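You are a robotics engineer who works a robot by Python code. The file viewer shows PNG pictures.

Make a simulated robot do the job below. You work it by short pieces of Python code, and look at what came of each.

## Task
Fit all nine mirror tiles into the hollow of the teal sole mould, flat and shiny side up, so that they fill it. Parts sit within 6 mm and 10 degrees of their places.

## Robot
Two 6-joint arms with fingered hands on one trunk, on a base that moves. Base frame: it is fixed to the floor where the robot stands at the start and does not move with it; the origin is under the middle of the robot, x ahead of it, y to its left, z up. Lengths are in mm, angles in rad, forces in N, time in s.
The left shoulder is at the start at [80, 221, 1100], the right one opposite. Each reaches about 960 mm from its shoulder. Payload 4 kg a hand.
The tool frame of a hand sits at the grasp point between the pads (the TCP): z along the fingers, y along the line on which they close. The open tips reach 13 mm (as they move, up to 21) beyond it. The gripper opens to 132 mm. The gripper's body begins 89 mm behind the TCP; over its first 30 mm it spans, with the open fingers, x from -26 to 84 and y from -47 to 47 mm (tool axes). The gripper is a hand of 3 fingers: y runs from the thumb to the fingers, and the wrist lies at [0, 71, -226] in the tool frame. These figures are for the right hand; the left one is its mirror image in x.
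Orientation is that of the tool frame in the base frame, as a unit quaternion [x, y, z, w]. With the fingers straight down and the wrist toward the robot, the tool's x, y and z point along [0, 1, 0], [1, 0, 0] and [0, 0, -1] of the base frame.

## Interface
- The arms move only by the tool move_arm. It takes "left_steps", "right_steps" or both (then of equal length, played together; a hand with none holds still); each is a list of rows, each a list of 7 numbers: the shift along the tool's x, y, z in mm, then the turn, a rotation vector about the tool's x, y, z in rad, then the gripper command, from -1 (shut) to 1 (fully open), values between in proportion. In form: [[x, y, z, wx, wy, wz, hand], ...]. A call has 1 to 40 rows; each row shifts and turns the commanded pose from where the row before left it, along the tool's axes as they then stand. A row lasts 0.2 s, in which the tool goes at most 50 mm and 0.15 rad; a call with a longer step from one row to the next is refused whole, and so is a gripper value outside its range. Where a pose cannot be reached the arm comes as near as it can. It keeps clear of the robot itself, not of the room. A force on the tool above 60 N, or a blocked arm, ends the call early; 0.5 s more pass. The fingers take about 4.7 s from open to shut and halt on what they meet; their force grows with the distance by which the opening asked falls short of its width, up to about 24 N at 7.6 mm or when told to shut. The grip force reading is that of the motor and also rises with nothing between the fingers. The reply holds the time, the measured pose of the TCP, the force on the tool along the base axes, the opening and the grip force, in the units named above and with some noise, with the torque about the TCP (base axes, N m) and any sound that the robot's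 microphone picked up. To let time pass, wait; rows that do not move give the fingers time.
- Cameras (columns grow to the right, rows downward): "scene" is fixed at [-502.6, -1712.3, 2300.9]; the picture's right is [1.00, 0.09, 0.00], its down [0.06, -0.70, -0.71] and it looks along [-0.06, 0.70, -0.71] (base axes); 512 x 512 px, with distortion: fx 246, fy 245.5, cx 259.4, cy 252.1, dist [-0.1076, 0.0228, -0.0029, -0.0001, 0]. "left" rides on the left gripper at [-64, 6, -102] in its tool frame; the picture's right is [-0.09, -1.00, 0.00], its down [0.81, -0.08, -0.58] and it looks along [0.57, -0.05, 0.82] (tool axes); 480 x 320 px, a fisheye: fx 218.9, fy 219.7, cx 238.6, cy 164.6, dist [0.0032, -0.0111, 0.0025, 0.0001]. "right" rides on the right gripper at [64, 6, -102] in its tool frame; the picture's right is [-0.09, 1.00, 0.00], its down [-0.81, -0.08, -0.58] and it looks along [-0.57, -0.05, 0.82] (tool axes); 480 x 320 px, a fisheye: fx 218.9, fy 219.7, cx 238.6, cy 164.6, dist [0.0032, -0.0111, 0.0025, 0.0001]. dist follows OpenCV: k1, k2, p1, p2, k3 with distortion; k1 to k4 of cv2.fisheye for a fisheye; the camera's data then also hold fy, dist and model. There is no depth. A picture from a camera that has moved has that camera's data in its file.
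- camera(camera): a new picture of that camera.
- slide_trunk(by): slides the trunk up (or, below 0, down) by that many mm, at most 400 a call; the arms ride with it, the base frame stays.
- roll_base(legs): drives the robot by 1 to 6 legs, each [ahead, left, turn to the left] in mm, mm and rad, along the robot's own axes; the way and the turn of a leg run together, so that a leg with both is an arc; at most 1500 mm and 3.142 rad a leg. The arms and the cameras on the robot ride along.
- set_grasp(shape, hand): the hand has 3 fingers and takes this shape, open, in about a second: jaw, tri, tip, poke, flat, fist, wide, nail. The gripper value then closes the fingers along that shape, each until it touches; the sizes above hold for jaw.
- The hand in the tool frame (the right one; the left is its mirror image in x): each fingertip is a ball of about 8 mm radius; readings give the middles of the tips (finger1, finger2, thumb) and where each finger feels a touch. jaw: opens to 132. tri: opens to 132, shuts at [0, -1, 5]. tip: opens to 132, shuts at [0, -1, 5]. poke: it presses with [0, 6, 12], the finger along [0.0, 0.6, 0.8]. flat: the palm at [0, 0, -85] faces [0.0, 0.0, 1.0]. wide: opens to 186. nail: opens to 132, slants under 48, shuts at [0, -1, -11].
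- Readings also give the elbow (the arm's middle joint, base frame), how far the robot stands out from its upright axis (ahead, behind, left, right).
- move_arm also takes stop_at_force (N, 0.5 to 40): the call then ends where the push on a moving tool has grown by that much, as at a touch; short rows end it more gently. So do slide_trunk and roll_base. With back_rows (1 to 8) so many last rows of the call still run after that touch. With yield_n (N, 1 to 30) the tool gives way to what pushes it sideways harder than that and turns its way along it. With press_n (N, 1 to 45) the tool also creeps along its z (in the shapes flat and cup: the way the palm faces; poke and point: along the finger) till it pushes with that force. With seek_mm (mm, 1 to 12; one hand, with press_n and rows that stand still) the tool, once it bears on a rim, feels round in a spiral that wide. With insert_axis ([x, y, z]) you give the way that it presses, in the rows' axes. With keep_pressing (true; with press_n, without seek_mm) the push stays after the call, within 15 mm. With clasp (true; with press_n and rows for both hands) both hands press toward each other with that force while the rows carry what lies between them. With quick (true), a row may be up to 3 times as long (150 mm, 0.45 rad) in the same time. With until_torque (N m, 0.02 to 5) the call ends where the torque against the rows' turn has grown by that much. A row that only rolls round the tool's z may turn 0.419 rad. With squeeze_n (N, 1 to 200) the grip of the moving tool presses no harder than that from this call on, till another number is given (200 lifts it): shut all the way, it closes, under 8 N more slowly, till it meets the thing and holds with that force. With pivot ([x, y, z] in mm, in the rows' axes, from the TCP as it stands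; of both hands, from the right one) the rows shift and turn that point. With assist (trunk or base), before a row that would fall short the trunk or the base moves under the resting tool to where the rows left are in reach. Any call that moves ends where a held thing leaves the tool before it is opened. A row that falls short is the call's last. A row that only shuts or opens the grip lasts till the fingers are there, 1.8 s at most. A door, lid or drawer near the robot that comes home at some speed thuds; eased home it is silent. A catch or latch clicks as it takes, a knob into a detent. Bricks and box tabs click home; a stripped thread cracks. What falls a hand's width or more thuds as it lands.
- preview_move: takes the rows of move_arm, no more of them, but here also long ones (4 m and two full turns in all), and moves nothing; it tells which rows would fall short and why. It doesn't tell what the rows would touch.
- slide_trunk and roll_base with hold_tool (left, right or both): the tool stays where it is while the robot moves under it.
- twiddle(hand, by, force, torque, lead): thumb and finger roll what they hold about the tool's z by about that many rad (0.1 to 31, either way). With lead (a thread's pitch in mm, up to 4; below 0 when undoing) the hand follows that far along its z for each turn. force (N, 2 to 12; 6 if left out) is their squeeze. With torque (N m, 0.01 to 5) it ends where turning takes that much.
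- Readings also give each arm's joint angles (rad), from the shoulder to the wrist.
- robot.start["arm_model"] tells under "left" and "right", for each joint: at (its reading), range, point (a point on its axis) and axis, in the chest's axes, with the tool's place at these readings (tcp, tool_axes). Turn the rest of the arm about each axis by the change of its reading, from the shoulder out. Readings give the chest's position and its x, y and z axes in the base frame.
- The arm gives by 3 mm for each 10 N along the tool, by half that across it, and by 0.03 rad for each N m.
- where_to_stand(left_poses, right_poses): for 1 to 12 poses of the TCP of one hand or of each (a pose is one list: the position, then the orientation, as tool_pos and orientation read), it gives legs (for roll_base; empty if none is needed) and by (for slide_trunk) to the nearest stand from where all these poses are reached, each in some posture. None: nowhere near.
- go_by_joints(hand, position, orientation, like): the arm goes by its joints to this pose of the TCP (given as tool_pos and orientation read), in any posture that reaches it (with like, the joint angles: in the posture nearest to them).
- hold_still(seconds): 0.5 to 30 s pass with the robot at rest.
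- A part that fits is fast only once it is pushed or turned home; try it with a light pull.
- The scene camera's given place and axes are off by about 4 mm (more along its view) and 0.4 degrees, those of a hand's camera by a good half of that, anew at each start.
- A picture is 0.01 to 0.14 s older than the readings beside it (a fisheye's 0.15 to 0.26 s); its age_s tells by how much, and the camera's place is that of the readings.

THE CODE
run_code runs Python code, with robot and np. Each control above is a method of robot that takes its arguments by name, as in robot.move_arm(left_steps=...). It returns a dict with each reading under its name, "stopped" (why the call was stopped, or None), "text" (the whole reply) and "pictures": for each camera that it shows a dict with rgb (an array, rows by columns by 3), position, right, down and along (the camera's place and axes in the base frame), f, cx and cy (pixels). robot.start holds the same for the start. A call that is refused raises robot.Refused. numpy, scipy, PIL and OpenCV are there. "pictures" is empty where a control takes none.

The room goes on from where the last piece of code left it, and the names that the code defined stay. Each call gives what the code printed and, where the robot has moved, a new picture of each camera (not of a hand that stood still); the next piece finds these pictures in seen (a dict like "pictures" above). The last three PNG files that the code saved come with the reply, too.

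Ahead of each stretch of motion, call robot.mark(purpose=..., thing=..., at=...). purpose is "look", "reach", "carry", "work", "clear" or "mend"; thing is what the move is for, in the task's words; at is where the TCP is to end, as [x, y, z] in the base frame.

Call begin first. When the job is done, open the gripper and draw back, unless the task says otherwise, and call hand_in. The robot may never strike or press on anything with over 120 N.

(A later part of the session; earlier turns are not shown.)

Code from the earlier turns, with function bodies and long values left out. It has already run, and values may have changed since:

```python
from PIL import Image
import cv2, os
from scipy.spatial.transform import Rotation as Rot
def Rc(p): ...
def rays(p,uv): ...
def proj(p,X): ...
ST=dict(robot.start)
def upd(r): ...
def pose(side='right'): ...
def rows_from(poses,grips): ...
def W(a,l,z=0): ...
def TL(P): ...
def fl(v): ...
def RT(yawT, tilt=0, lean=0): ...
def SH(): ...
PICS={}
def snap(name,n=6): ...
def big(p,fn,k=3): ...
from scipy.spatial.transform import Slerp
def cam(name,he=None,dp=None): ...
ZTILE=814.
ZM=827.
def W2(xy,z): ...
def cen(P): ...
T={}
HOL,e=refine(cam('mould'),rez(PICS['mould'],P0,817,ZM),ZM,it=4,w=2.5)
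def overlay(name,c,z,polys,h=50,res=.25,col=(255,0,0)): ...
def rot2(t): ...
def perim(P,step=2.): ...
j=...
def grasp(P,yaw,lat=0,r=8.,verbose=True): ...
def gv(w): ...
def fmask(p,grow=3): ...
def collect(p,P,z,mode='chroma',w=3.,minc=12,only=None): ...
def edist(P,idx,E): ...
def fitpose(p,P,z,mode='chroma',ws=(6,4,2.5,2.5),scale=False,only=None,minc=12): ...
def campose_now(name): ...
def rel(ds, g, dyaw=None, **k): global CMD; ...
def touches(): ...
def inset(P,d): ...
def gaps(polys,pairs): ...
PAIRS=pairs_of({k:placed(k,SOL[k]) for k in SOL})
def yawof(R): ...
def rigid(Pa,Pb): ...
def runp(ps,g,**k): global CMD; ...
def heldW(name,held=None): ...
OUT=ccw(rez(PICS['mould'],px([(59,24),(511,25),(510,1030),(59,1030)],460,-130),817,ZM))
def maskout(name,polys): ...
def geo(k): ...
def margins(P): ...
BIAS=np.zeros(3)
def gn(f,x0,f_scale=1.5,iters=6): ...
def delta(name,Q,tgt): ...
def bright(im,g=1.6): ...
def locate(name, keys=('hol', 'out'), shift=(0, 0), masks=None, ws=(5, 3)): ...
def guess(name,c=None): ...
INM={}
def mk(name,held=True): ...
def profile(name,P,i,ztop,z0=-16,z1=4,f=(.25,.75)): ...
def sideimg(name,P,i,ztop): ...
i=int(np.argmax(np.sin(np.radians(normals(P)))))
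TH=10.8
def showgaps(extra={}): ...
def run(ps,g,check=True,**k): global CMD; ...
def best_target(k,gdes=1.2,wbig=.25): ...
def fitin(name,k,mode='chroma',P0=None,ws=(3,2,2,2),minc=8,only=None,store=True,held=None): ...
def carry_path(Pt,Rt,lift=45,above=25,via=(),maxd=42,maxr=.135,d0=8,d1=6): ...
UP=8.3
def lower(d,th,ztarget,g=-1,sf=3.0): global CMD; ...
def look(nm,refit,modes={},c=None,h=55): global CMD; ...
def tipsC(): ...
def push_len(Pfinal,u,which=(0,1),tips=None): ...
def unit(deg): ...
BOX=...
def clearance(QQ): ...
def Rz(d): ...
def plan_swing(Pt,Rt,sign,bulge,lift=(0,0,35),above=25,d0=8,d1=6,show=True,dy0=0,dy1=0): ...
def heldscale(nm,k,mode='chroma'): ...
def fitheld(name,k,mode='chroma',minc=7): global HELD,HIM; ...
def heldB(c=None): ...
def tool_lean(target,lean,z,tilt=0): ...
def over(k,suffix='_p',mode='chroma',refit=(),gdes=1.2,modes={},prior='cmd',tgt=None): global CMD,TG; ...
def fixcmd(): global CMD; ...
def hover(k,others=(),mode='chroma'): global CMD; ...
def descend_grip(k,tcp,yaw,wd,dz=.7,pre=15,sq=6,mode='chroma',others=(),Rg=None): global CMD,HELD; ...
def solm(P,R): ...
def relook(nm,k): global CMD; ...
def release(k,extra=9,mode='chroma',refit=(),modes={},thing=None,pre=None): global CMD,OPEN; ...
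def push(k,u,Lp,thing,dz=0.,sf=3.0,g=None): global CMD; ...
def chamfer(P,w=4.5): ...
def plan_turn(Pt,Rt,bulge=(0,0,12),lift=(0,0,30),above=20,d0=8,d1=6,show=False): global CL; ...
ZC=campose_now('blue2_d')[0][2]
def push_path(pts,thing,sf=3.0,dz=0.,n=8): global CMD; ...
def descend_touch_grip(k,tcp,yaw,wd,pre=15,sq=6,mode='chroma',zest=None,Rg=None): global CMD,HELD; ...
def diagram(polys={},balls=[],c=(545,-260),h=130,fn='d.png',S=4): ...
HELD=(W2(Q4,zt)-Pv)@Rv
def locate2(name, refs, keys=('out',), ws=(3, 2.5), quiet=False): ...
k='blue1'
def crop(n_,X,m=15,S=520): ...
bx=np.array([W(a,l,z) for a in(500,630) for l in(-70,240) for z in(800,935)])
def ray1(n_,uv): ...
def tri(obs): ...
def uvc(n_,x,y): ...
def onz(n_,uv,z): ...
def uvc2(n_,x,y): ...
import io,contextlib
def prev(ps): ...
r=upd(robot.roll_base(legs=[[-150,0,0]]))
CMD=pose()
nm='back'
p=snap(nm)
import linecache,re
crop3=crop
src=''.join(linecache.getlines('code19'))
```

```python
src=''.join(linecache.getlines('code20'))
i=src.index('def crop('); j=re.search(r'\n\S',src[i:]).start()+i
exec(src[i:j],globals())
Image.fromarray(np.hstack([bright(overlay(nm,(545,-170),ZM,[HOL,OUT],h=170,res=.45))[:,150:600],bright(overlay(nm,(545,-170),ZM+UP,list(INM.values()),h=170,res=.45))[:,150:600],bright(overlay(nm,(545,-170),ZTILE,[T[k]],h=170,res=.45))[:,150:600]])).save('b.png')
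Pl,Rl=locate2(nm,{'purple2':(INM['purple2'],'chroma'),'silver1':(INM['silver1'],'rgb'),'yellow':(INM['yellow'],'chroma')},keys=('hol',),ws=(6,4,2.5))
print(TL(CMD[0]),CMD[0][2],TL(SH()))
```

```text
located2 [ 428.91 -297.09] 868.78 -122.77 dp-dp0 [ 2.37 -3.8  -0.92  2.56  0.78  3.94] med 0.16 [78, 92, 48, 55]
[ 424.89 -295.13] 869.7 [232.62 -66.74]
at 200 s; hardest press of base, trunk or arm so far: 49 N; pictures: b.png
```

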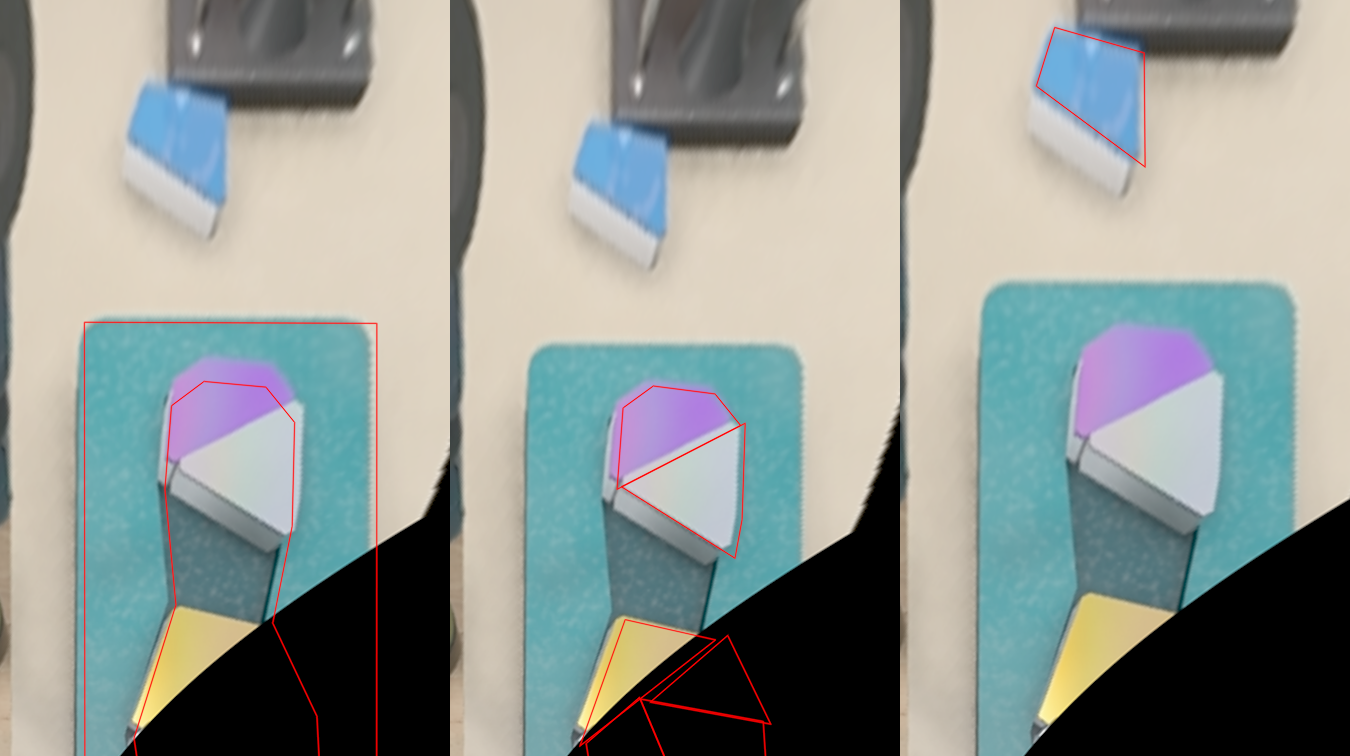

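```python
CMD=(Pl,Rl); fixcmd()
BOX['post']=((560,8,800),(595,45,915)); BOX['leftarm']=((-130,240,780),(310,400,1250))
g_=lambda xs,ys,zs:np.array([(x,y,z) for x in xs for y in ys for z in zs],float)
HP=np.vstack([g_((-28,0,28),np.linspace(-72,72,19),np.linspace(-138,-25,12)),g_((-21,0,21),np.linspace(30,58,4),(-15,0,13)),g_((-10,10),np.linspace(-58,-30,4),(-15,0,13)),g_(np.linspace(28,84,6),np.linspace(-47,47,9),np.linspace(-138,-89,5))])
def clear2(ps,keys=('shoe','hoop','foot','post','mould')):
    out={}
    for kk in keys:
        lo,hi=BOX[kk]; ds=[]
        for P,R in ps:
            X=P+HP@R.T; X=np.c_[TL(X),X[:,2]]; ds.append(np.linalg.norm(X-np.clip(X,lo,hi),axis=1).min())
        out[kk]=(round(min(ds)),int(np.argmin(ds)))
    return out
yaw=162.8; TILT=-3.5
tcp,wd,balls,_=grasp(T[k],yaw,-6)
Pt,Rt=W(*tcp,846),RT(yaw,TILT)
ps=plan_turn(Pt,Rt,bulge=(60,-80,4),lift=(0,0,0),above=10,show=True)
print(clear2(ps),clear2([(W(*tcp,z),Rt) for z in (846,835,825,815)]))
print(prev(ps+[(W(*tcp,813),Rt)]))
```

```text
tcp [529.75 -32.13] yaw 162.8 width 46.0 finger diff 0.1 angles [  1.  -3. -18.] to corner [ 0.   0.  15.9]
tcp [ 423. -295.] 870 elb [239. -81.] 1179 wr [ 362. -386.] 1080 [ 1.75 -0.06  0.    1.45  0.72 -1.89  1.01]
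tcp [ 444. -296.] 869 elb [ 255. -107.] 1182 wr [ 411. -397.] 1080 [ 1.64  0.02  0.    1.36  0.63 -1.97  0.87]
tcp [ 460. -295.] 869 elb [254. -97.] 1181 wr [ 435. -375.] 1090 [ 1.56 -0.    0.    1.41  0.5  -1.97  0.62]
tcp [ 477. -293.] 868 elb [256. -94.] 1181 wr [ 466. -353.] 1097 [ 1.45 -0.01  0.    1.44  0.34 -1.97  0.4 ]
tcp [ 493. -289.] 868 elb [260. -92.] 1181 wr [ 500. -326.] 1102 [ 1.34 -0.    0.    1.45  0.17 -1.97  0.2 ]
tcp [ 507. -283.] 868 elb [269. -93.] 1182 wr [ 534. -298.] 1103 [ 1.22  0.02  0.    1.43 -0.02 -1.97  0.01]
tcp [ 520. -274.] 868 elb [279. -94.] 1183 wr [ 564. -267.] 1100 [ 1.11  0.04  0.    1.4  -0.2  -1.97 -0.2 ]
tcp [ 530. -262.] 867 elb [293. -95.] 1185 wr [ 591. -239.] 1094 [ 1.02  0.07  0.    1.34 -0.36 -1.97 -0.42]
tcp [ 538. -249.] 866 elb [309. -95.] 1188 wr [ 615. -214.] 1087 [ 0.94  0.11  0.    1.27 -0.5  -1.96 -0.67]
tcp [ 543. -232.] 866 elb [298. -85.] 1185 wr [ 613. -177.] 1085 [ 0.85  0.08  0.    1.31 -0.61 -1.88 -0.89]
tcp [ 547. -211.] 865 elb [270. -74.] 1181 wr [ 594. -139.] 1085 [ 0.76 -0.    0.    1.4  -0.69 -1.74 -1.08]
tcp [ 548. -187.] 863 elb [240. -67.] 1179 wr [ 569. -106.] 1084 [ 0.68 -0.08  0.    1.48 -0.74 -1.58 -1.25]
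tcp [ 547. -160.] 862 elb [211. -65.] 1180 wr [541. -79.] 1084 [ 0.61 -0.16  0.    1.56 -0.76 -1.41 -1.43]
tcp [ 545. -132.] 861 elb [183. -67.] 1182 wr [513. -59.] 1084 [ 0.54 -0.23  0.    1.62 -0.75 -1.23 -1.6 ]
tcp [ 541. -101.] 859 elb [162. -72.] 1186 wr [489. -45.] 1083 [ 0.48 -0.29  0.    1.67 -0.69 -1.05 -1.81]
tcp [536. -69.] 857 elb [146. -78.] 1189 wr [471. -34.] 1082 [ 0.43 -0.34  0.    1.7  -0.59 -0.89 -2.06]
tcp [530. -36.] 856 elb [138. -83.] 1191 wr [459. -25.] 1081 [ 0.39 -0.36  0.    1.71 -0.42 -0.75 -2.38]
tcp [530. -32.] 846 elb [141. -83.] 1191 wr [458. -24.] 1071 [ 0.38 -0.35  0.    1.68 -0.41 -0.71 -2.41]
turn 286 tilt 10 41 every row is in reach {'shoe': 4, 'sign': 337, 'rack': 281, 'tray': 183, 'mould': 15, 'wallA': 259, 'wallL': 532, 'table': 30, 'leftarm': 231, 'hoop': 16, 'foot': 35, 'post': 24} [ 0.38 -0.36  0.    1.25 -0.76 -1.97 -2.43] [ 1.75  0.13  0.    1.71  0.72 -0.71  1.02]
{'shoe': (12, 39), 'hoop': (25, 40), 'foot': (32, 40), 'post': (21, 39), 'mould': (13, 13)} {'shoe': (12, 0), 'hoop': (25, 0), 'foot': (20, 3), 'post': (21, 0), 'mould': (61, 3)}
every row is in reach
at 200 s; hardest press of base, trunk or arm so far: 49 N; pictures: scene
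```

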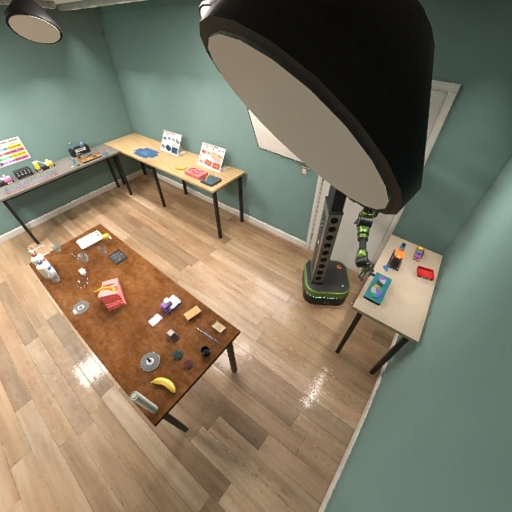

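```python
Pt=W(*(tcp+8*unit(253)),846)
ps=plan_turn(Pt,Rt,bulge=(60,-75,6),lift=(0,0,0),above=10)
c2=clear2(ps); print(c2); assert len(ps)<=41 and c2['shoe'][0]>=16 and c2['mould'][0]>10
robot.mark(purpose='reach',thing='blue mirror tile',at=fl(W(*tcp,ZC+1.3)))
n=len(ps)-1
gs=[gv(o) for o in np.interp(np.arange(n),[0,n-14,n-10,n],[OPEN,OPEN,wd+16,wd+16])]
r=runp(ps,gs)
nm=k+'_h'; p=snap(nm); guess(nm); big(p,'a.png',2)
c=cam(nm); c['mask']=fmask(c,0); print(fitpose(c,T[k],ZTILE,'chroma',ws=(6,4,3),scale=True,minc=8)[1])
Image.fromarray(np.hstack([bright(overlay(nm,cen(T[k]),ZTILE,[T[k]],h=50,res=.125),1.0),bright(overlay(nm,(545,-170),ZM+UP,list(INM.values()),h=100,res=.25))])).save('b.png')
```

```text
turn 286 tilt 10 41 every row is in reach {'shoe': 11, 'sign': 344, 'rack': 288, 'tray': 188, 'mould': 15, 'wallA': 260, 'wallL': 540, 'table': 30, 'leftarm': 234, 'hoop': 23, 'foot': 38, 'post': 30} [ 0.41 -0.37  0.    1.26 -0.76 -1.97 -2.47] [ 1.75  0.12  0.    1.72  0.72 -0.7   1.02]
{'shoe': (20, 39), 'hoop': (33, 39), 'foot': (34, 40), 'post': (29, 39), 'mould': (14, 34)}
t 209.6 stop None tcp [525.68 -37.48] 845.7 yaw 162.7 z [1.  3.6] F [-0.2, -0.2, 0.3] open 61.3 grip 0.1 q [ 0.41 -0.38  0.    1.7  -0.39 -0.69 -2.44]
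  dev (array([-1.73,  2.3 , -0.3 ]), array([ 3.88,  0.54, -0.96]))
[ 2.04 -1.33 -0.14  0.  ]
at 210 s; hardest press of base, trunk or arm so far: 49 N; pictures: scene, right, a.png, b.png
```

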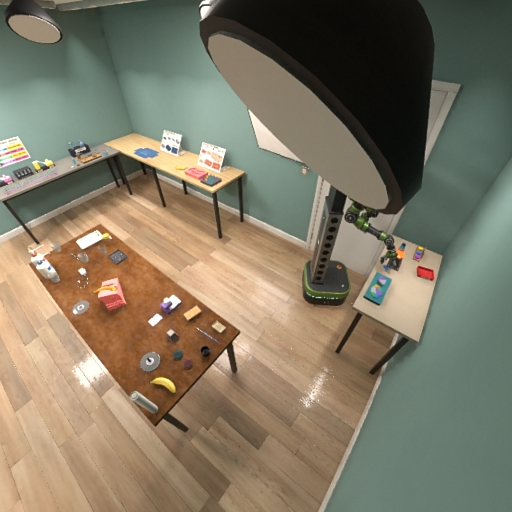

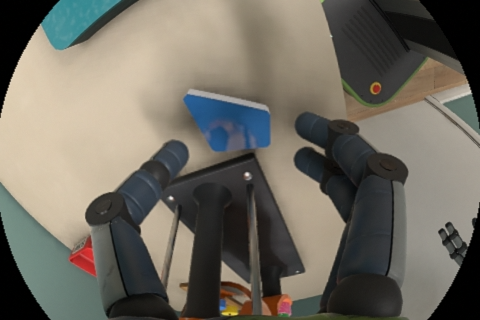

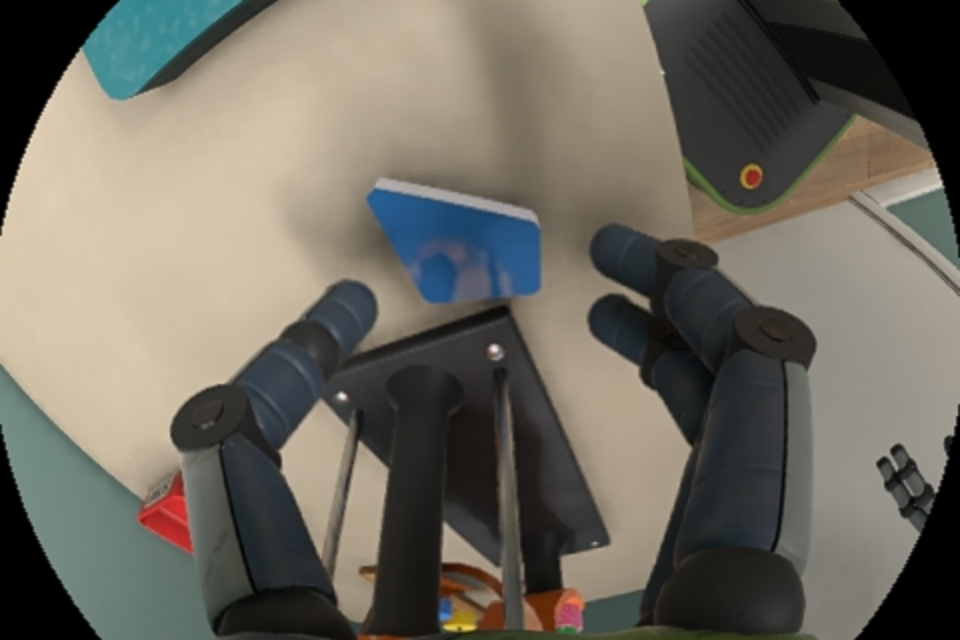

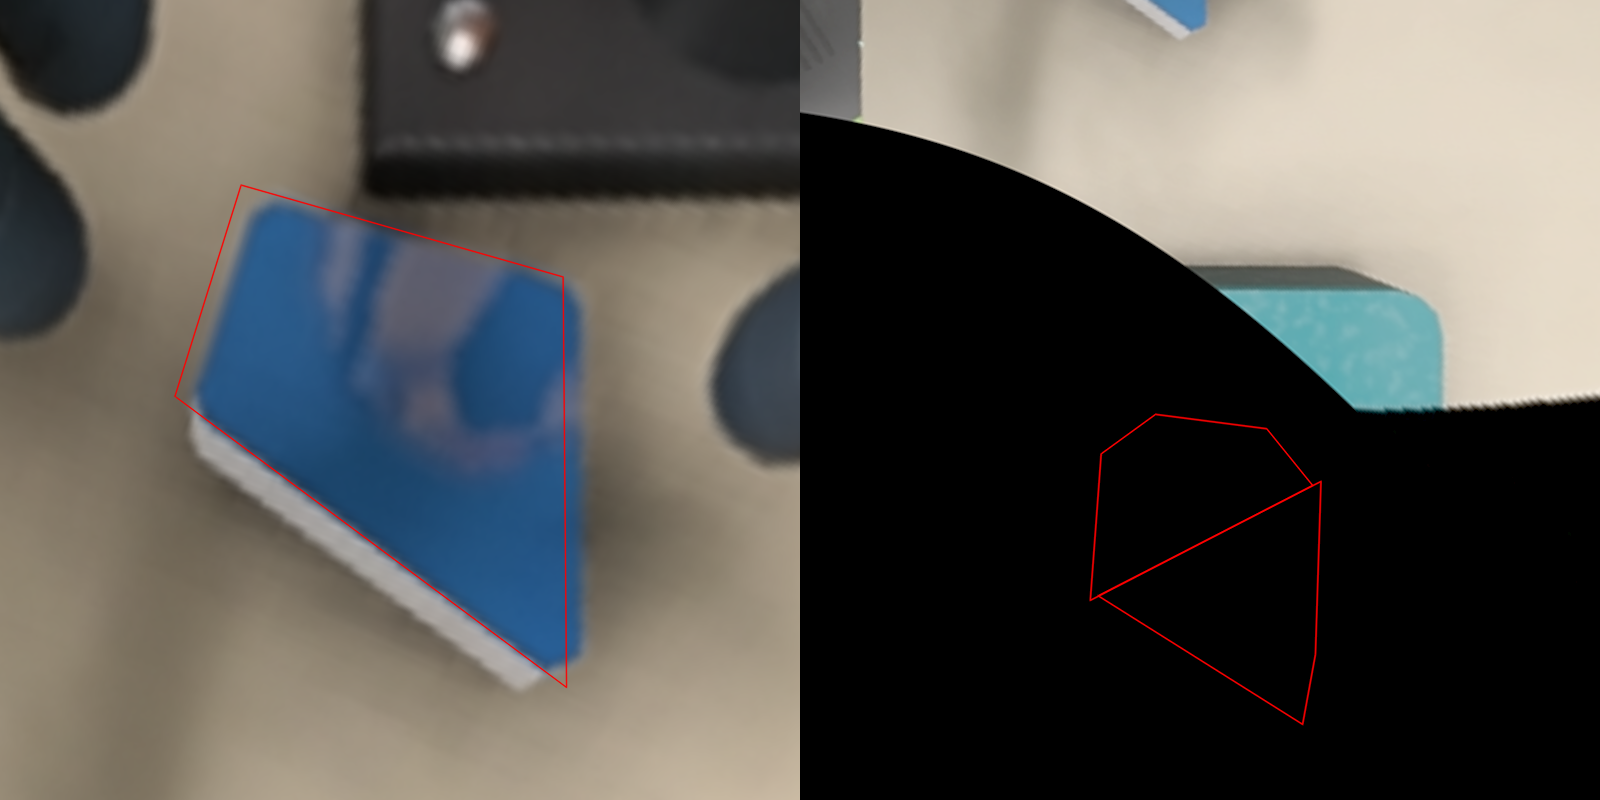

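```python
HN=RT(0,TILT).T@np.array([0,0,-1.])
def heldB(c=None): c=c or CMD; X=c[0]+(HELD+TH*HN)@c[1].T; return TL(X),X[:,2]-ZM
def tool_for(held,target):
    Pa=TL(held@RT(0,TILT).T); th,t=rigid(Pa,target); return t,np.degrees(th)
def fitheld(name,k,mode='chroma',minc=7):
    global HELD,HIM
    Pv,Rv=W(0,0,0),RT(0,TILT); PICS['_v']=dict(PICS[name],tool=(Pv,Rv),dp=np.zeros(6)); c=cam('_v'); c['mask']=fmask(c,-1)
    X=Pv+HELD@Rv.T; zt=X[:,2].mean(); th,t=rigid(T[k],TL(X)); Q=T[k]@rot2(th).T+t
    Q2,x,O,e=fitpose(c,Q,zt,mode,ws=(3,2,2,2),minc=minc); xs=fitpose(c,Q2,zt,mode,ws=(2,2),scale=True,minc=minc)[1]
    print('held shift',x,np.bincount(O[:,0].astype(int)),round(e,2),'scale %.3f'%xs[3],'top',round(zt,2))
    HELD=(W2(Q2,zt)-Pv)@Rv; HIM=bright(overlay('_v',cen(Q2),zt,[Q2],h=55,res=.2),1.3); del PICS['_v']
    return heldW(name)
CMD=locate(nm,(k,))
Rg=RT(yaw,TILT); z1=ZC+.6; ps=[CMD]
sl=Slerp([0,1],Rot.from_matrix([CMD[1],Rg]))
for u,v in [(.15,.3),(.42,.7),(.68,.95),(.87,1),(.96,1),(1,1)]:
    ps.append((CMD[0]+(W(*tcp,z1+2.5)-CMD[0])*np.array([v,v,u]),sl(v).as_matrix()))
run(ps,gv(wd+15)); CMD=ps[-1]
nm=k+'_d'; p=snap(nm,4); guess(nm); PICS[nm]['mask']=fmask(PICS[nm],0); big(p,'a.png',2)
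print(fitpose(cam(nm),T[k],ZTILE,'chroma',ws=(4,3,2),scale=True,minc=8)[1]*[1,1,1,100])
CMD=locate(nm,(k,)); d=np.r_[tcp-TL(CMD[0]),z1-CMD[0][2]]; print('last shift',d)
assert np.abs(d).max()<5
rel([d*.5,d*.5,(0,0,0),(0,0,0)],[gv(wd+11),gv(wd+7),-1,-1],squeeze_n=6); touches()
nm=k+'_g'; p=snap(nm,4); guess(nm); big(p,'a.png',2)
HELD=(W2(T[k],ZTILE)-CMD[0])@CMD[1]; fitheld(nm,k); print(HELD)
Image.fromarray(HIM).save('b.png')
```

```text
located [524.81 -37.39] 845.5 162.8 dp [-0.69  0.54 -0.2  -0.79  0.83  1.02] med 0.2 {'blue1': 92}
t 211.1 stop None tcp [528.71 -31.57] 818.7 yaw 162.8 z [1.2 3. ] F [0.5, -0.4, -0.6] open 61.3 grip 0.0 q [ 0.38 -0.34  0.    1.58 -0.46 -0.64 -2.34]
[-0.64 -1.87 -0.35 -1.67]
located [529.86 -31.2 ] 819.65 162.87 dp [ 1.18 -0.29  0.95 -0.87  0.59  0.48] med 0.26 {'blue1': 92}
last shift [-0.11 -0.94 -4.31]
t 213.2 stop None tcp [530.18 -32.42] 815.1 yaw 162.7 z [1.1 3.1] F [0.1, 0.6, 3.6] open 43.6 grip 6.0 q [ 0.38 -0.33  0.    1.57 -0.46 -0.63 -2.35]
{'right_touch': [[14.3, 27.6, 12.3], [-10.6, 24.1, 5.2], [2.5, -22.4, 4.2]]} [[11.9, 31.1, 4.8], [-11.9, 30.4, 5.4], [-0.4, -29.4, 4.1]] [0.06, 0.14, -0.02]
held shift [ 1.19  0.23 -1.  ] [32 18 22  7] 0.11 scale 0.006 top -3.19
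[[ 13.72  24.42   2.36]
 [ 35.04 -32.72   1.06]
 [-14.05 -18.05   4.06]
 [-13.9   23.81   4.05]]
at 213 s; hardest press of base, trunk or arm so far: 49 N; pictures: scene, right, a.png, b.png
```

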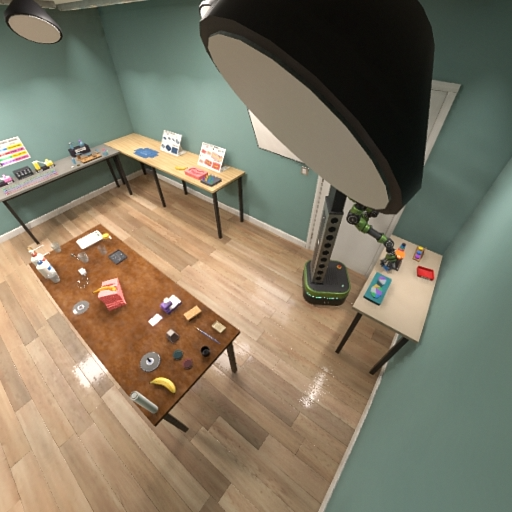

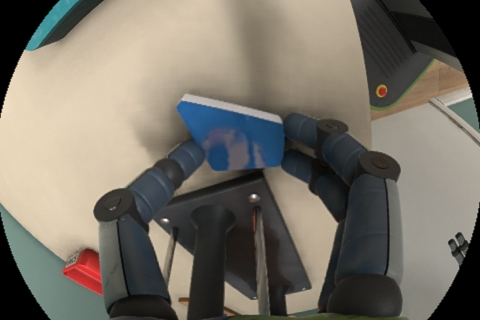

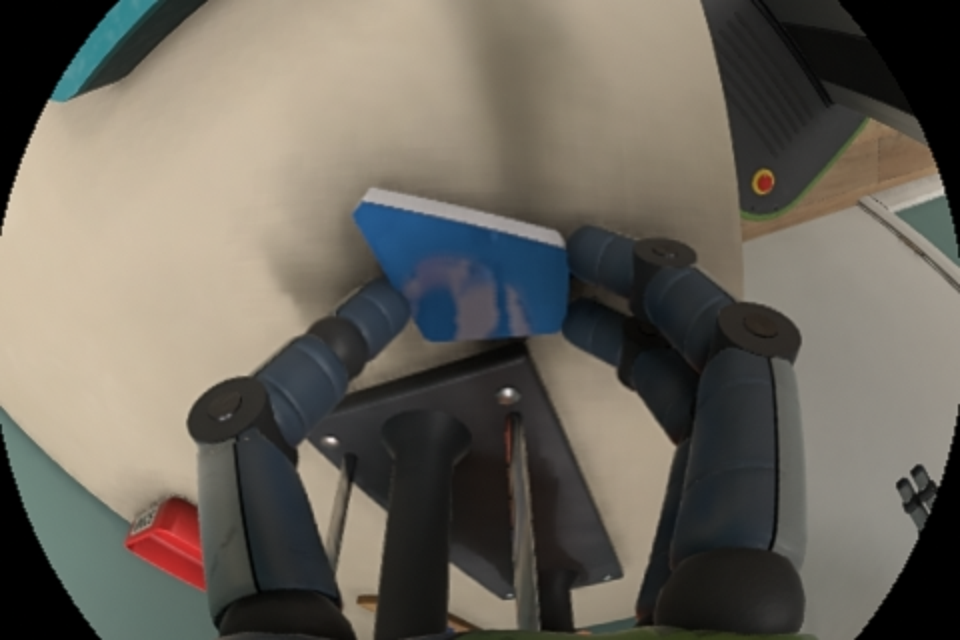

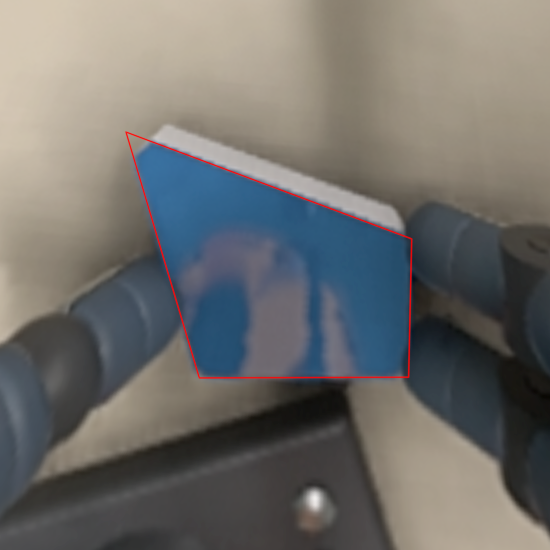

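```python
HELD=HELD-0.6*HN; fitheld(nm,k)
TG=best_target(k,1.5,wbig=.05)
for ln in (0,-1,-1.5,-2):
    Pt,Rt=tool_lean(TG,ln,849,TILT); print(ln,TL(Pt),yawof(Rt),solm(Pt,Rt),solm(Pt-[0,0,11],Rt))
Pt,Rt=tool_lean(TG,-1.5,849,TILT)
X=Pt-[0,0,10.5]+np.array(ST['right_fingertips'])@Rt.T; print(np.c_[TL(X),X[:,2]], heldB((Pt-[0,0,10.5],Rt))[1])
diagram({k:TG},TL(X),c=(545,-255),h=75,S=6)
fixcmd()
ps=plan_turn(Pt,Rt,bulge=(15,-35,8),lift=(-5,-18,40),above=8,show=True); print(clear2(ps))
print([ (TL(P).round().tolist(),heldB((P,R))[1].min().round(1)) for P,R in ps])
```

```text
held shift [ 0.03  0.38 -0.01] [32 18 22  7] 0.1 scale 0.000 top -2.59
target offset [-0.02  0.88 -0.54] gaps [('silver1', array([1.5, 1.4])), ('hol', array([1.4, 1.1])), ('hol', array([1.6, 1.1])), ('yellow', array([8. , 8.8]))]
0 [ 542.89 -260.81] -11.480953922576312 [ 1.05  0.18  0.    1.14 -0.25 -1.98 -0.28] [ 1.05  0.2   0.    1.09 -0.24 -1.95 -0.27]
-1 [ 542.67 -260.76] -11.419899206579393 [ 1.05  0.17  0.    1.16 -0.24 -1.97 -0.28] [ 1.05  0.18  0.    1.11 -0.24 -1.94 -0.27]
-1.5 [ 542.56 -260.73] -11.3893602645565 [ 1.05  0.16  0.    1.18 -0.24 -1.97 -0.28] [ 1.05  0.17  0.    1.12 -0.24 -1.93 -0.27]
-2 [ 542.45 -260.71] -11.358807413840296 [ 1.05  0.15  0.    1.19 -0.24 -1.96 -0.29] [ 1.05  0.17  0.    1.14 -0.24 -1.93 -0.28]
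[[ 575.46 -255.55  833.8 ]
 [ 570.06 -278.73  834.63]
 [ 513.72 -255.59  833.67]] [2.07 0.57 0.96 2.05]
tcp [529. -32.] 816 elb [152. -79.] 1189 wr [457. -22.] 1041 [ 0.38 -0.33  0.    1.57 -0.46 -0.63 -2.35]
tcp [527. -63.] 856 elb [133. -72.] 1193 wr [458. -45.] 1082 [ 0.48 -0.38  0.    1.73 -0.42 -0.74 -2.4 ]
tcp [534. -96.] 859 elb [146. -65.] 1190 wr [474. -58.] 1084 [ 0.54 -0.34  0.    1.71 -0.56 -0.88 -2.1 ]
tcp [ 540. -128.] 861 elb [165. -61.] 1185 wr [495. -73.] 1087 [ 0.6  -0.29  0.    1.68 -0.65 -1.05 -1.86]
tcp [ 545. -156.] 863 elb [189. -59.] 1182 wr [519. -91.] 1089 [ 0.66 -0.23  0.    1.63 -0.69 -1.22 -1.65]
tcp [ 548. -182.] 864 elb [216. -60.] 1179 wr [ 544. -112.] 1090 [ 0.72 -0.16  0.    1.57 -0.7  -1.39 -1.46]
tcp [ 550. -203.] 864 elb [242. -65.] 1179 wr [ 567. -137.] 1090 [ 0.78 -0.08  0.    1.5  -0.68 -1.56 -1.26]
tcp [ 550. -221.] 863 elb [267. -72.] 1180 wr [ 587. -164.] 1090 [ 0.84 -0.01  0.    1.43 -0.62 -1.7  -1.05]
tcp [ 548. -236.] 862 elb [289. -82.] 1183 wr [ 601. -194.] 1088 [ 0.91  0.05  0.    1.35 -0.53 -1.83 -0.83]
tcp [ 546. -248.] 860 elb [306. -94.] 1187 wr [ 608. -224.] 1086 [ 0.97  0.1   0.    1.28 -0.41 -1.93 -0.58]
tcp [ 543. -259.] 857 elb [ 312. -103.] 1189 wr [ 604. -253.] 1086 [ 1.04  0.13  0.    1.25 -0.27 -1.97 -0.32]
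tcp [ 543. -261.] 849 elb [ 322. -109.] 1192 wr [ 609. -260.] 1076 [ 1.05  0.16  0.    1.18 -0.24 -1.97 -0.28]
turn -174 tilt 5 28 every row is in reach {'shoe': -8, 'sign': 329, 'rack': 270, 'tray': 179, 'mould': 2, 'wallA': 270, 'wallL': 530, 'table': 0, 'leftarm': 228, 'hoop': 6, 'foot': 21, 'post': 8} [ 0.38 -0.39  0.    1.18 -0.7  -1.97 -2.53] [ 1.05  0.16  0.    1.73 -0.24 -0.63 -0.28]
{'shoe': (14, 0), 'hoop': (24, 0), 'foot': (20, 0), 'post': (21, 0), 'mould': (1, 27)}
[([530.0, -32.0], np.float64(-21.9)), ([529.0, -36.0], np.float64(-15.0)), ([528.0, -42.0], np.float64(-1.9)), ([526.0, -53.0], np.float64(17.9)), ([529.0, -68.0], np.float64(19.2)), ([532.0, -82.0], np.float64(20.5)), ([534.0, -97.0], np.float64(21.6)), ([537.0, -111.0], np.float64(22.6)), ([540.0, -124.0], np.float64(23.6)), ([542.0, -137.0], np.float64(24.4)), ([544.0, -150.0], np.float64(25.1)), ([546.0, -162.0], np.float64(25.7)), ([547.0, -173.0], np.float64(26.1)), ([548.0, -183.0], np.float64(26.4)), ([549.0, -193.0], np.float64(26.5)), ([550.0, -202.0], np.float64(26.4)), ([550.0, -211.0], np.float64(26.2)), ([550.0, -218.0], np.float64(25.8)), ([550.0, -225.0], np.float64(25.3)), ([549.0, -232.0], np.float64(24.5)), ([548.0, -238.0], np.float64(23.7)), ([547.0, -243.0], np.float64(22.8)), ([546.0, -248.0], np.float64(21.8)), ([545.0, -253.0], np.float64(20.7)), ([544.0, -258.0], np.float64(19.1)), ([543.0, -260.0], np.float64(18.0)), ([543.0, -261.0], np.float64(14.7)), ([543.0, -261.0], np.float64(11.1))]
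at 213 s; hardest press of base, trunk or arm so far: 49 N; pictures: scene, d.png
```

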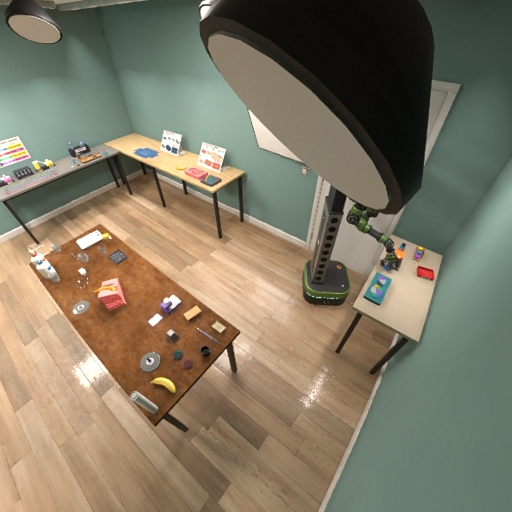

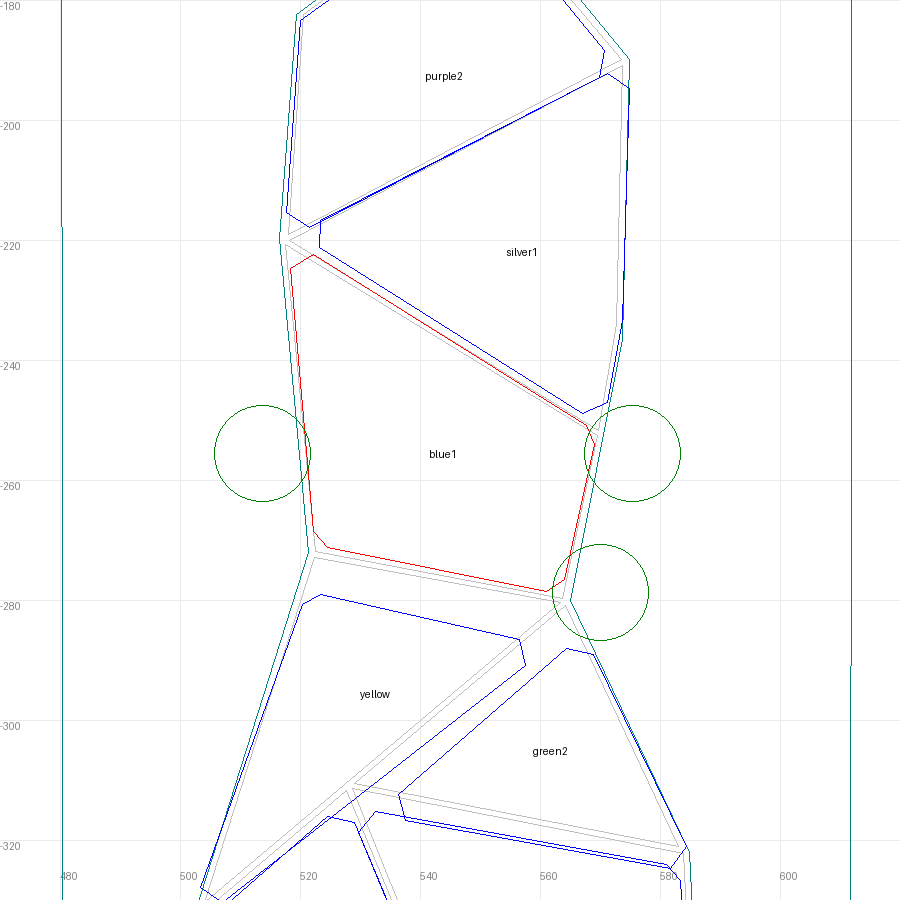

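```python
Pt,Rt=tool_lean(TG,-0.5,851,TILT)
ps=plan_turn(Pt,Rt,bulge=(15,-35,8),lift=(-5,-18,40),above=6); c2=clear2(ps); print(c2); assert c2['shoe'][0]>=13
robot.mark(purpose='carry',thing='blue mirror tile',at=fl(Pt-[0,0,12.5]))
r=runp(ps,-1); touches()
nm=k+'_p'; p=snap(nm); guess(nm); big(p,'a.png',2)
Q,zt=fitheld(nm,k)
Image.fromarray(np.hstack([bright(overlay(nm,(545,-260),ZM,[HOL,OUT],h=120,res=.4)),bright(overlay(nm,(545,-260),ZM+UP,list(INM.values()),h=120,res=.4),1.2),cv2.resize(HIM,(600,600))])).save('b.png')
```

```text
turn -174 tilt 4 28 every row is in reach {'shoe': -8, 'sign': 329, 'rack': 270, 'tray': 179, 'mould': 4, 'wallA': 267, 'wallL': 530, 'table': 0, 'leftarm': 228, 'hoop': 6, 'foot': 21, 'post': 8} [ 0.38 -0.39  0.    1.19 -0.71 -1.97 -2.53] [ 1.05  0.15  0.    1.73 -0.25 -0.63 -0.28]
{'shoe': (14, 0), 'hoop': (24, 0), 'foot': (20, 0), 'post': (21, 0), 'mould': (4, 27)}
t 219.5 stop None tcp [ 543.58 -262.47] 847.5 yaw -11.5 z [-0.1 -3.4] F [-0.1, -0.4, -0.1] open 43.1 grip 5.8 q [ 1.05  0.17  0.    1.16 -0.25 -1.98 -0.29]
  dev (array([ 0.8 , -1.69, -3.5 ]), array([ 2.29, -1.47, -0.34]))
{'right_touch': [[12.4, 23.8, 5.0], [-11.1, 24.0, 4.8], [2.0, -22.8, 4.2]]} [[12.6, 29.9, 5.0], [-11.9, 30.4, 5.4], [-0.4, -29.4, 4.1]] [0.01, -0.03, 0.0]
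held shift [-0.18  0.07  0.01] [32 18 22  6] 0.1 scale 0.000 top -2.59
at 220 s; hardest press of base, trunk or arm so far: 49 N; pictures: scene, right, a.png, b.png
```

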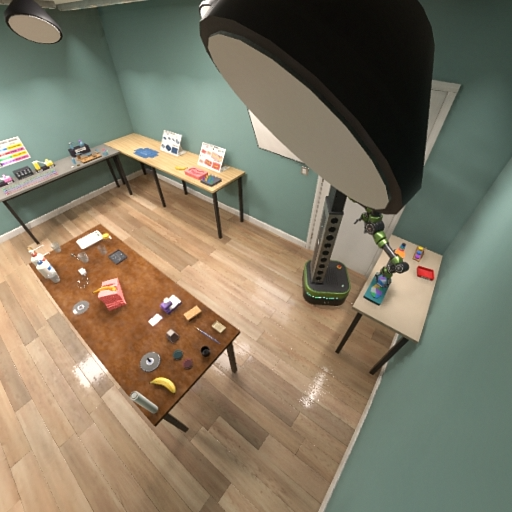

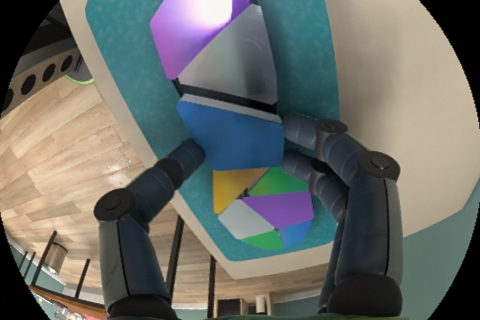

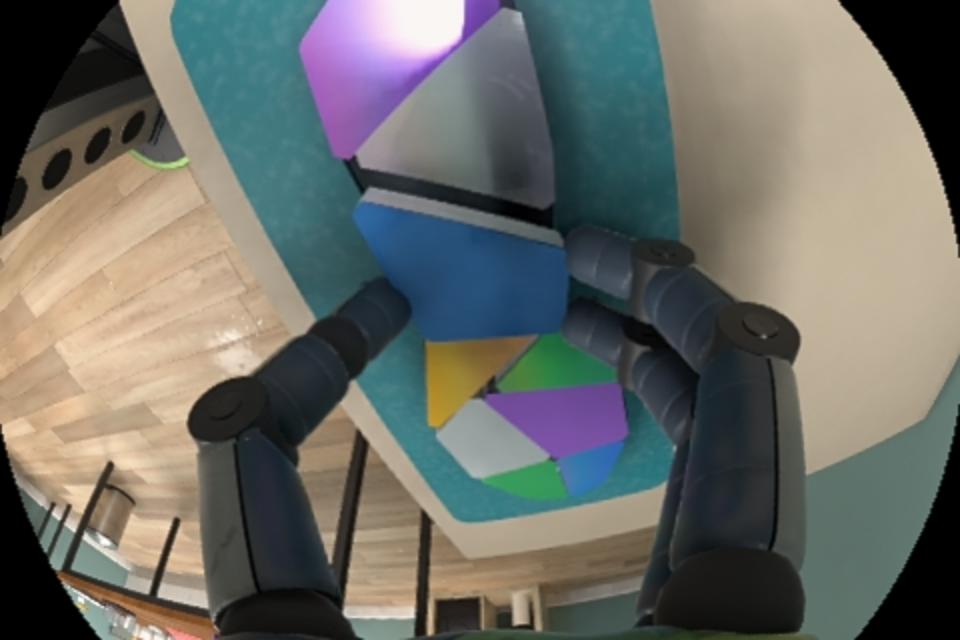

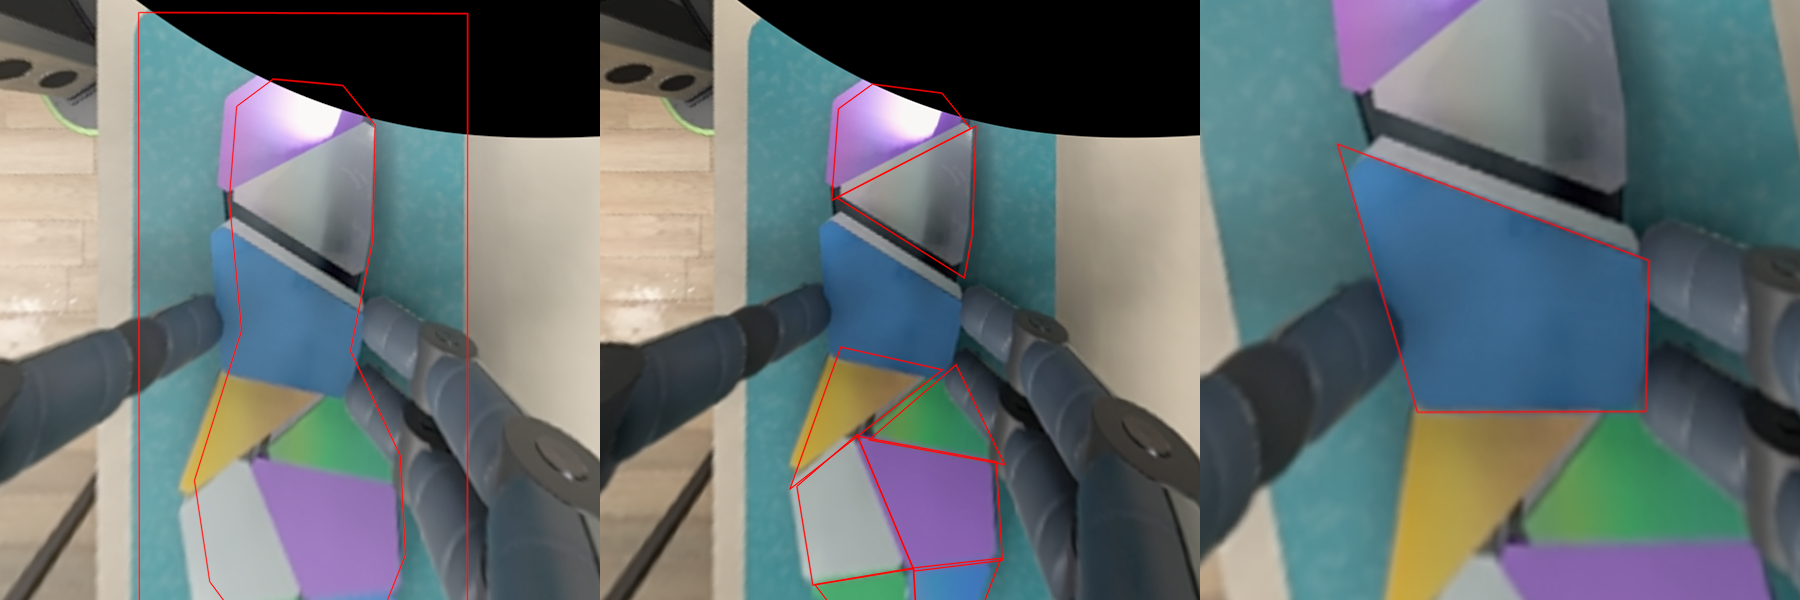

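```python
def heldmask(name,c):
    m=fmask(c,0); Q,zt=heldW(name); P=inset(chamfer(Q),-2.5); uv=proj(c,np.vstack([W2(perim(P),zt),W2(perim(P),zt-TH)])); cv2.fillConvexPoly(m,cv2.convexHull(uv.round().astype(np.int32)),0); return m
def locate3(name,refs,keys=('out',),ws=(5,3,2.5),held=True,sig=1.5):
    p=PICS[name]; idc=dict(PICS['far'],position=np.zeros(3),right=[1,0,0],down=[0,1,0],along=[0,0,1]); dp0=p['dp'].copy()
    for it in range(4):
        ob=[]; c=cam(name); c['mask']=heldmask(name,c) if held else fmask(c,0); w_=ws if it==0 else (2,2)
        for m,(P,mode) in refs.items():
            Q,x,O,e=fitpose(c,P,ZM+UP,mode,ws=w_,minc=8); O=O[np.abs(edist(Q,O[:,0].astype(int),O[:,1:]))<.8]
            ob.append((P,ZM+UP,O[:,0].astype(int),rays(idc,proj(c,W2(O[:,1:],ZM+UP))),0))
        maskout(name,mk(name,held)()); c=cam(name)
        for m in keys:
            P,z=geo(m); O=collect(c,P,z,'chroma',max(w_[0],2.5),9)
            if m=='out': O=O[::2]
            if len(O): ob.append((P,z,O[:,0].astype(int),rays(idc,proj(c,W2(O[:,1:],z))),BIAS[1 if m=='hol' else 2]))
        def f(dp):
            c=cam(name,None,dp); o,M=c['position'],Rc(c); r=[(dp-dp0)[:3]/sig,(dp-dp0)[3:]/2.5]
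            for P,z,idx,D,b in ob:
                d=D@M.T; t=(z-o[2])/d[:,2]; pxs=t/219/np.sqrt(-d[:,2]); r.append((edist(P,idx,TL(o+d*t[:,None]))-pxs*b)/(pxs*.6))
            return np.concatenate(r)
        res=gn(f,p['dp'],1.0); p['dp']=res.x
    P,R=campose_now(name)
    print('located3',TL(P),round(P[2],2),round(yawof(R),2),'dp-dp0',res.x-dp0,'med',np.median(np.abs(res.fun)).round(2),[len(o[2]) for o in ob])
    return P,R
MD=lambda m:'rgb' if m.startswith('silver') else 'chroma'
C0=(CMD[0]+W(1.2,-2.5,0),CMD[1])
for refs in (['silver1','purple2'],['silver1','purple2','purple1','silver2','yellow','green2'],['silver1']):
    guess(nm,C0); CMD=locate3(nm,{m:(INM[m],MD(m)) for m in refs},ws=(3,2.5,2))
    Qb,zb=heldB(); d,th=delta(nm,Qb,TG); print(zb)
Q,zt=heldW(nm)
for m in INM: fitin(nm,m,MD(m),held=(Q,zt),store=False)
Image.fromarray(np.hstack([bright(overlay(nm,(545,-255),ZM,[HOL,OUT,chamfer(Qb)],h=75,res=.2)),bright(overlay(nm,(545,-255),ZM+UP,list(INM.values()),h=75,res=.2),1.2)])).save('b.png')
```

```text
located3 [ 544.89 -264.89] 847.95 -11.18 dp-dp0 [ 0.01 -1.11 -1.65  2.45 -2.52  4.94] med 0.17 [85, 56, 135]
shift [-1.98  3.95] turn -0.32
[11.16 10.73 10.65 11.03]
located3 [ 545.01 -264.88] 847.93 -11.12 dp-dp0 [ 0.11 -1.16 -1.67  3.27 -0.71  5.86] med 0.19 [85, 56, 97, 86, 61, 40, 135]
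shift [-2.07  3.94] turn -0.37
[11.09 10.75 10.67 10.98]
located3 [ 544.82 -264.91] 848.04 -11.16 dp-dp0 [-0.07 -1.08 -1.56  2.2  -4.03  5.23] med 0.13 [85, 135]
shift [-1.92  3.96] turn -0.33
[11.3  10.81 10.7  11.14]
blue2 off its place [-0.53 -1.51] 0.13 deg; scale 0.000 [18 15 21  9] 0.0
green1 off its place [ 0.4  -0.79] 0.06 deg; scale -0.005 [ 9 20 18 16] 0.1
silver2 off its place [-0.   -1.99] 0.31 deg; scale -0.008 [21 20 31 14] 0.11
purple1 off its place [-0.57 -2.9 ] 0.65 deg; scale -0.006 [17 20 29 31] 0.11
green2 off its place [ 2.73 -4.77] 0.53 deg; scale 0.017 [15 26] 0.1
yellow off its place [-2.11 -5.76] -2.41 deg; scale -0.004 [27 37] 0.1
purple2 off its place [-0.97 -1.32] -0.67 deg; scale -0.003 [ 0  0  6 17 33] 0.0
silver1 off its place [1.06 0.95] -0.28 deg; scale 0.001 [ 7 22 32 31] 0.1
at 220 s; hardest press of base, trunk or arm so far: 49 N; pictures: b.png
```

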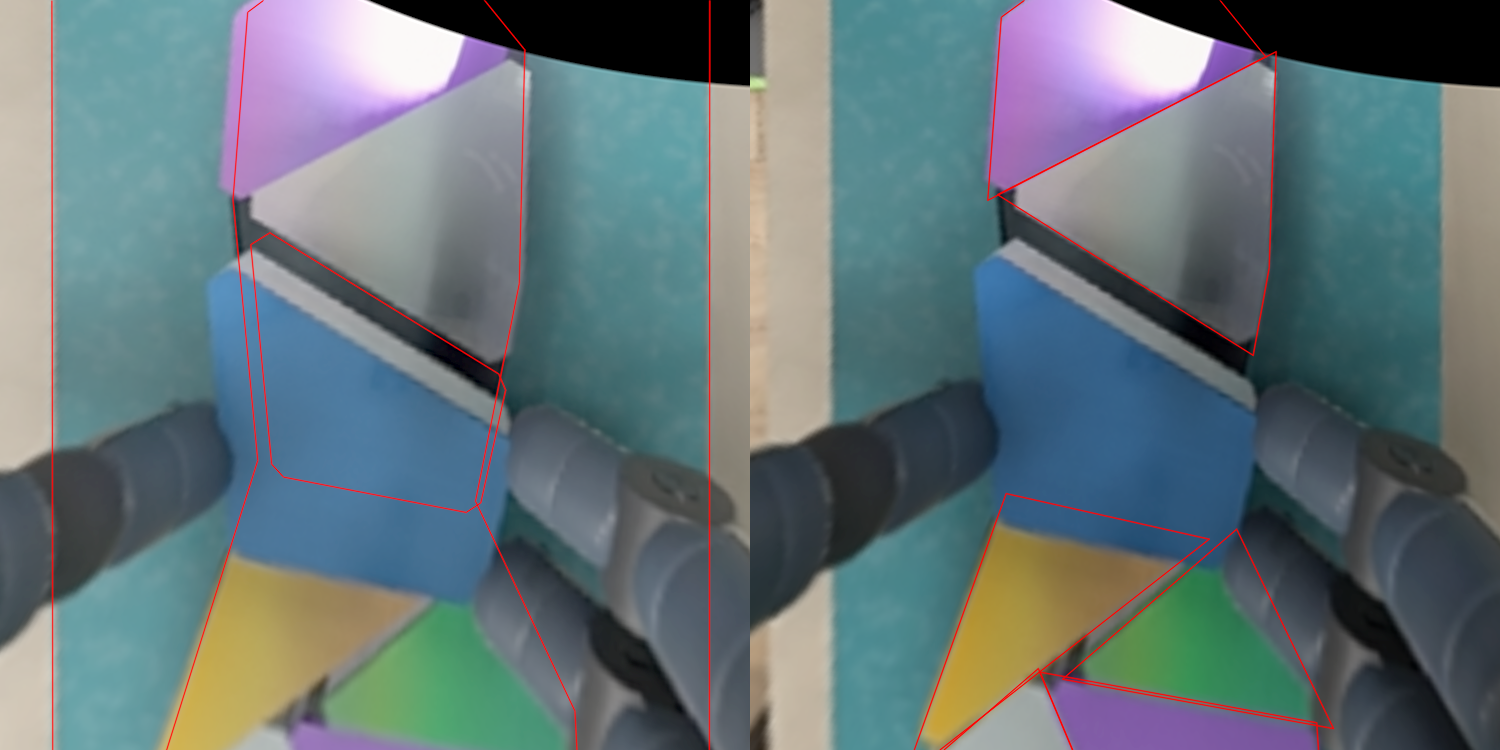

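```python
REFS={m:(INM[m],MD(m)) for m in ['silver1','purple2','purple1','silver2','yellow','green2']}
def relook3(nm):
    global CMD
    p=snap(nm,6); guess(nm); CMD=locate3(nm,REFS,ws=(3,2.5,2)); fitheld(nm,k); Qb,zb=heldB(); d,th=delta(nm,Qb,TG); print('bottom over rim',zb.round(1))
    pl={**INM,k:Qb}; pr=[p for p in PAIRS if k in(p[0],p[2])]; print([(p[2] if p[0]==k else p[0],p[3],g.round(1)) for p,g in zip(pr,gaps(pl,pr))])
    big(p,'a.png',2); Image.fromarray(bright(overlay(nm,cen(Qb),ZM,[HOL,chamfer(Qb)],h=50,res=.125))).save('b.png'); return d,th
r=lower(np.array([-2.0,3.7]),-0.35,839.2)
d,th=relook3('blue1_q'); touches()
```

```text
t 221.3 stop None tcp [ 540.32 -258.97] 840.4 yaw -11.9 z [-0.3 -3.4] F [-0.1, -0.6, -0.8] open 43.1 grip 6.4 q [ 1.05  0.17  0.    1.14 -0.24 -1.96 -0.27]
located3 [ 541.97 -260.83] 840.23 -11.59 dp-dp0 [-0.52  0.77  1.03  2.28  4.66 -1.43] med 0.19 [61, 57, 97, 86, 69, 47, 134]
held shift [ 0.08 -0.29 -0.2 ] [32 18 22  7] 0.19 scale 0.009 top -2.59
shift [1.   0.19] turn 0.3
bottom over rim [3.3 3.1 3.  3.2]
[('silver1', 0, array([2. , 2.2])), ('hol', 1, array([0.6, 0.1])), ('hol', 10, array([2.6, 1.9])), ('yellow', 2, array([7.6, 8.3]))]
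{'right_touch': [[11.5, 23.9, 5.3], [-11.1, 23.9, 5.7], [1.6, -23.2, 4.3]]} [[12.6, 29.9, 5.0], [-11.9, 30.4, 5.4], [-0.4, -29.4, 4.1]] [0.02, -0.01, 0.03]
at 221 s; hardest press of base, trunk or arm so far: 49 N; pictures: scene, right, a.png, b.png
```

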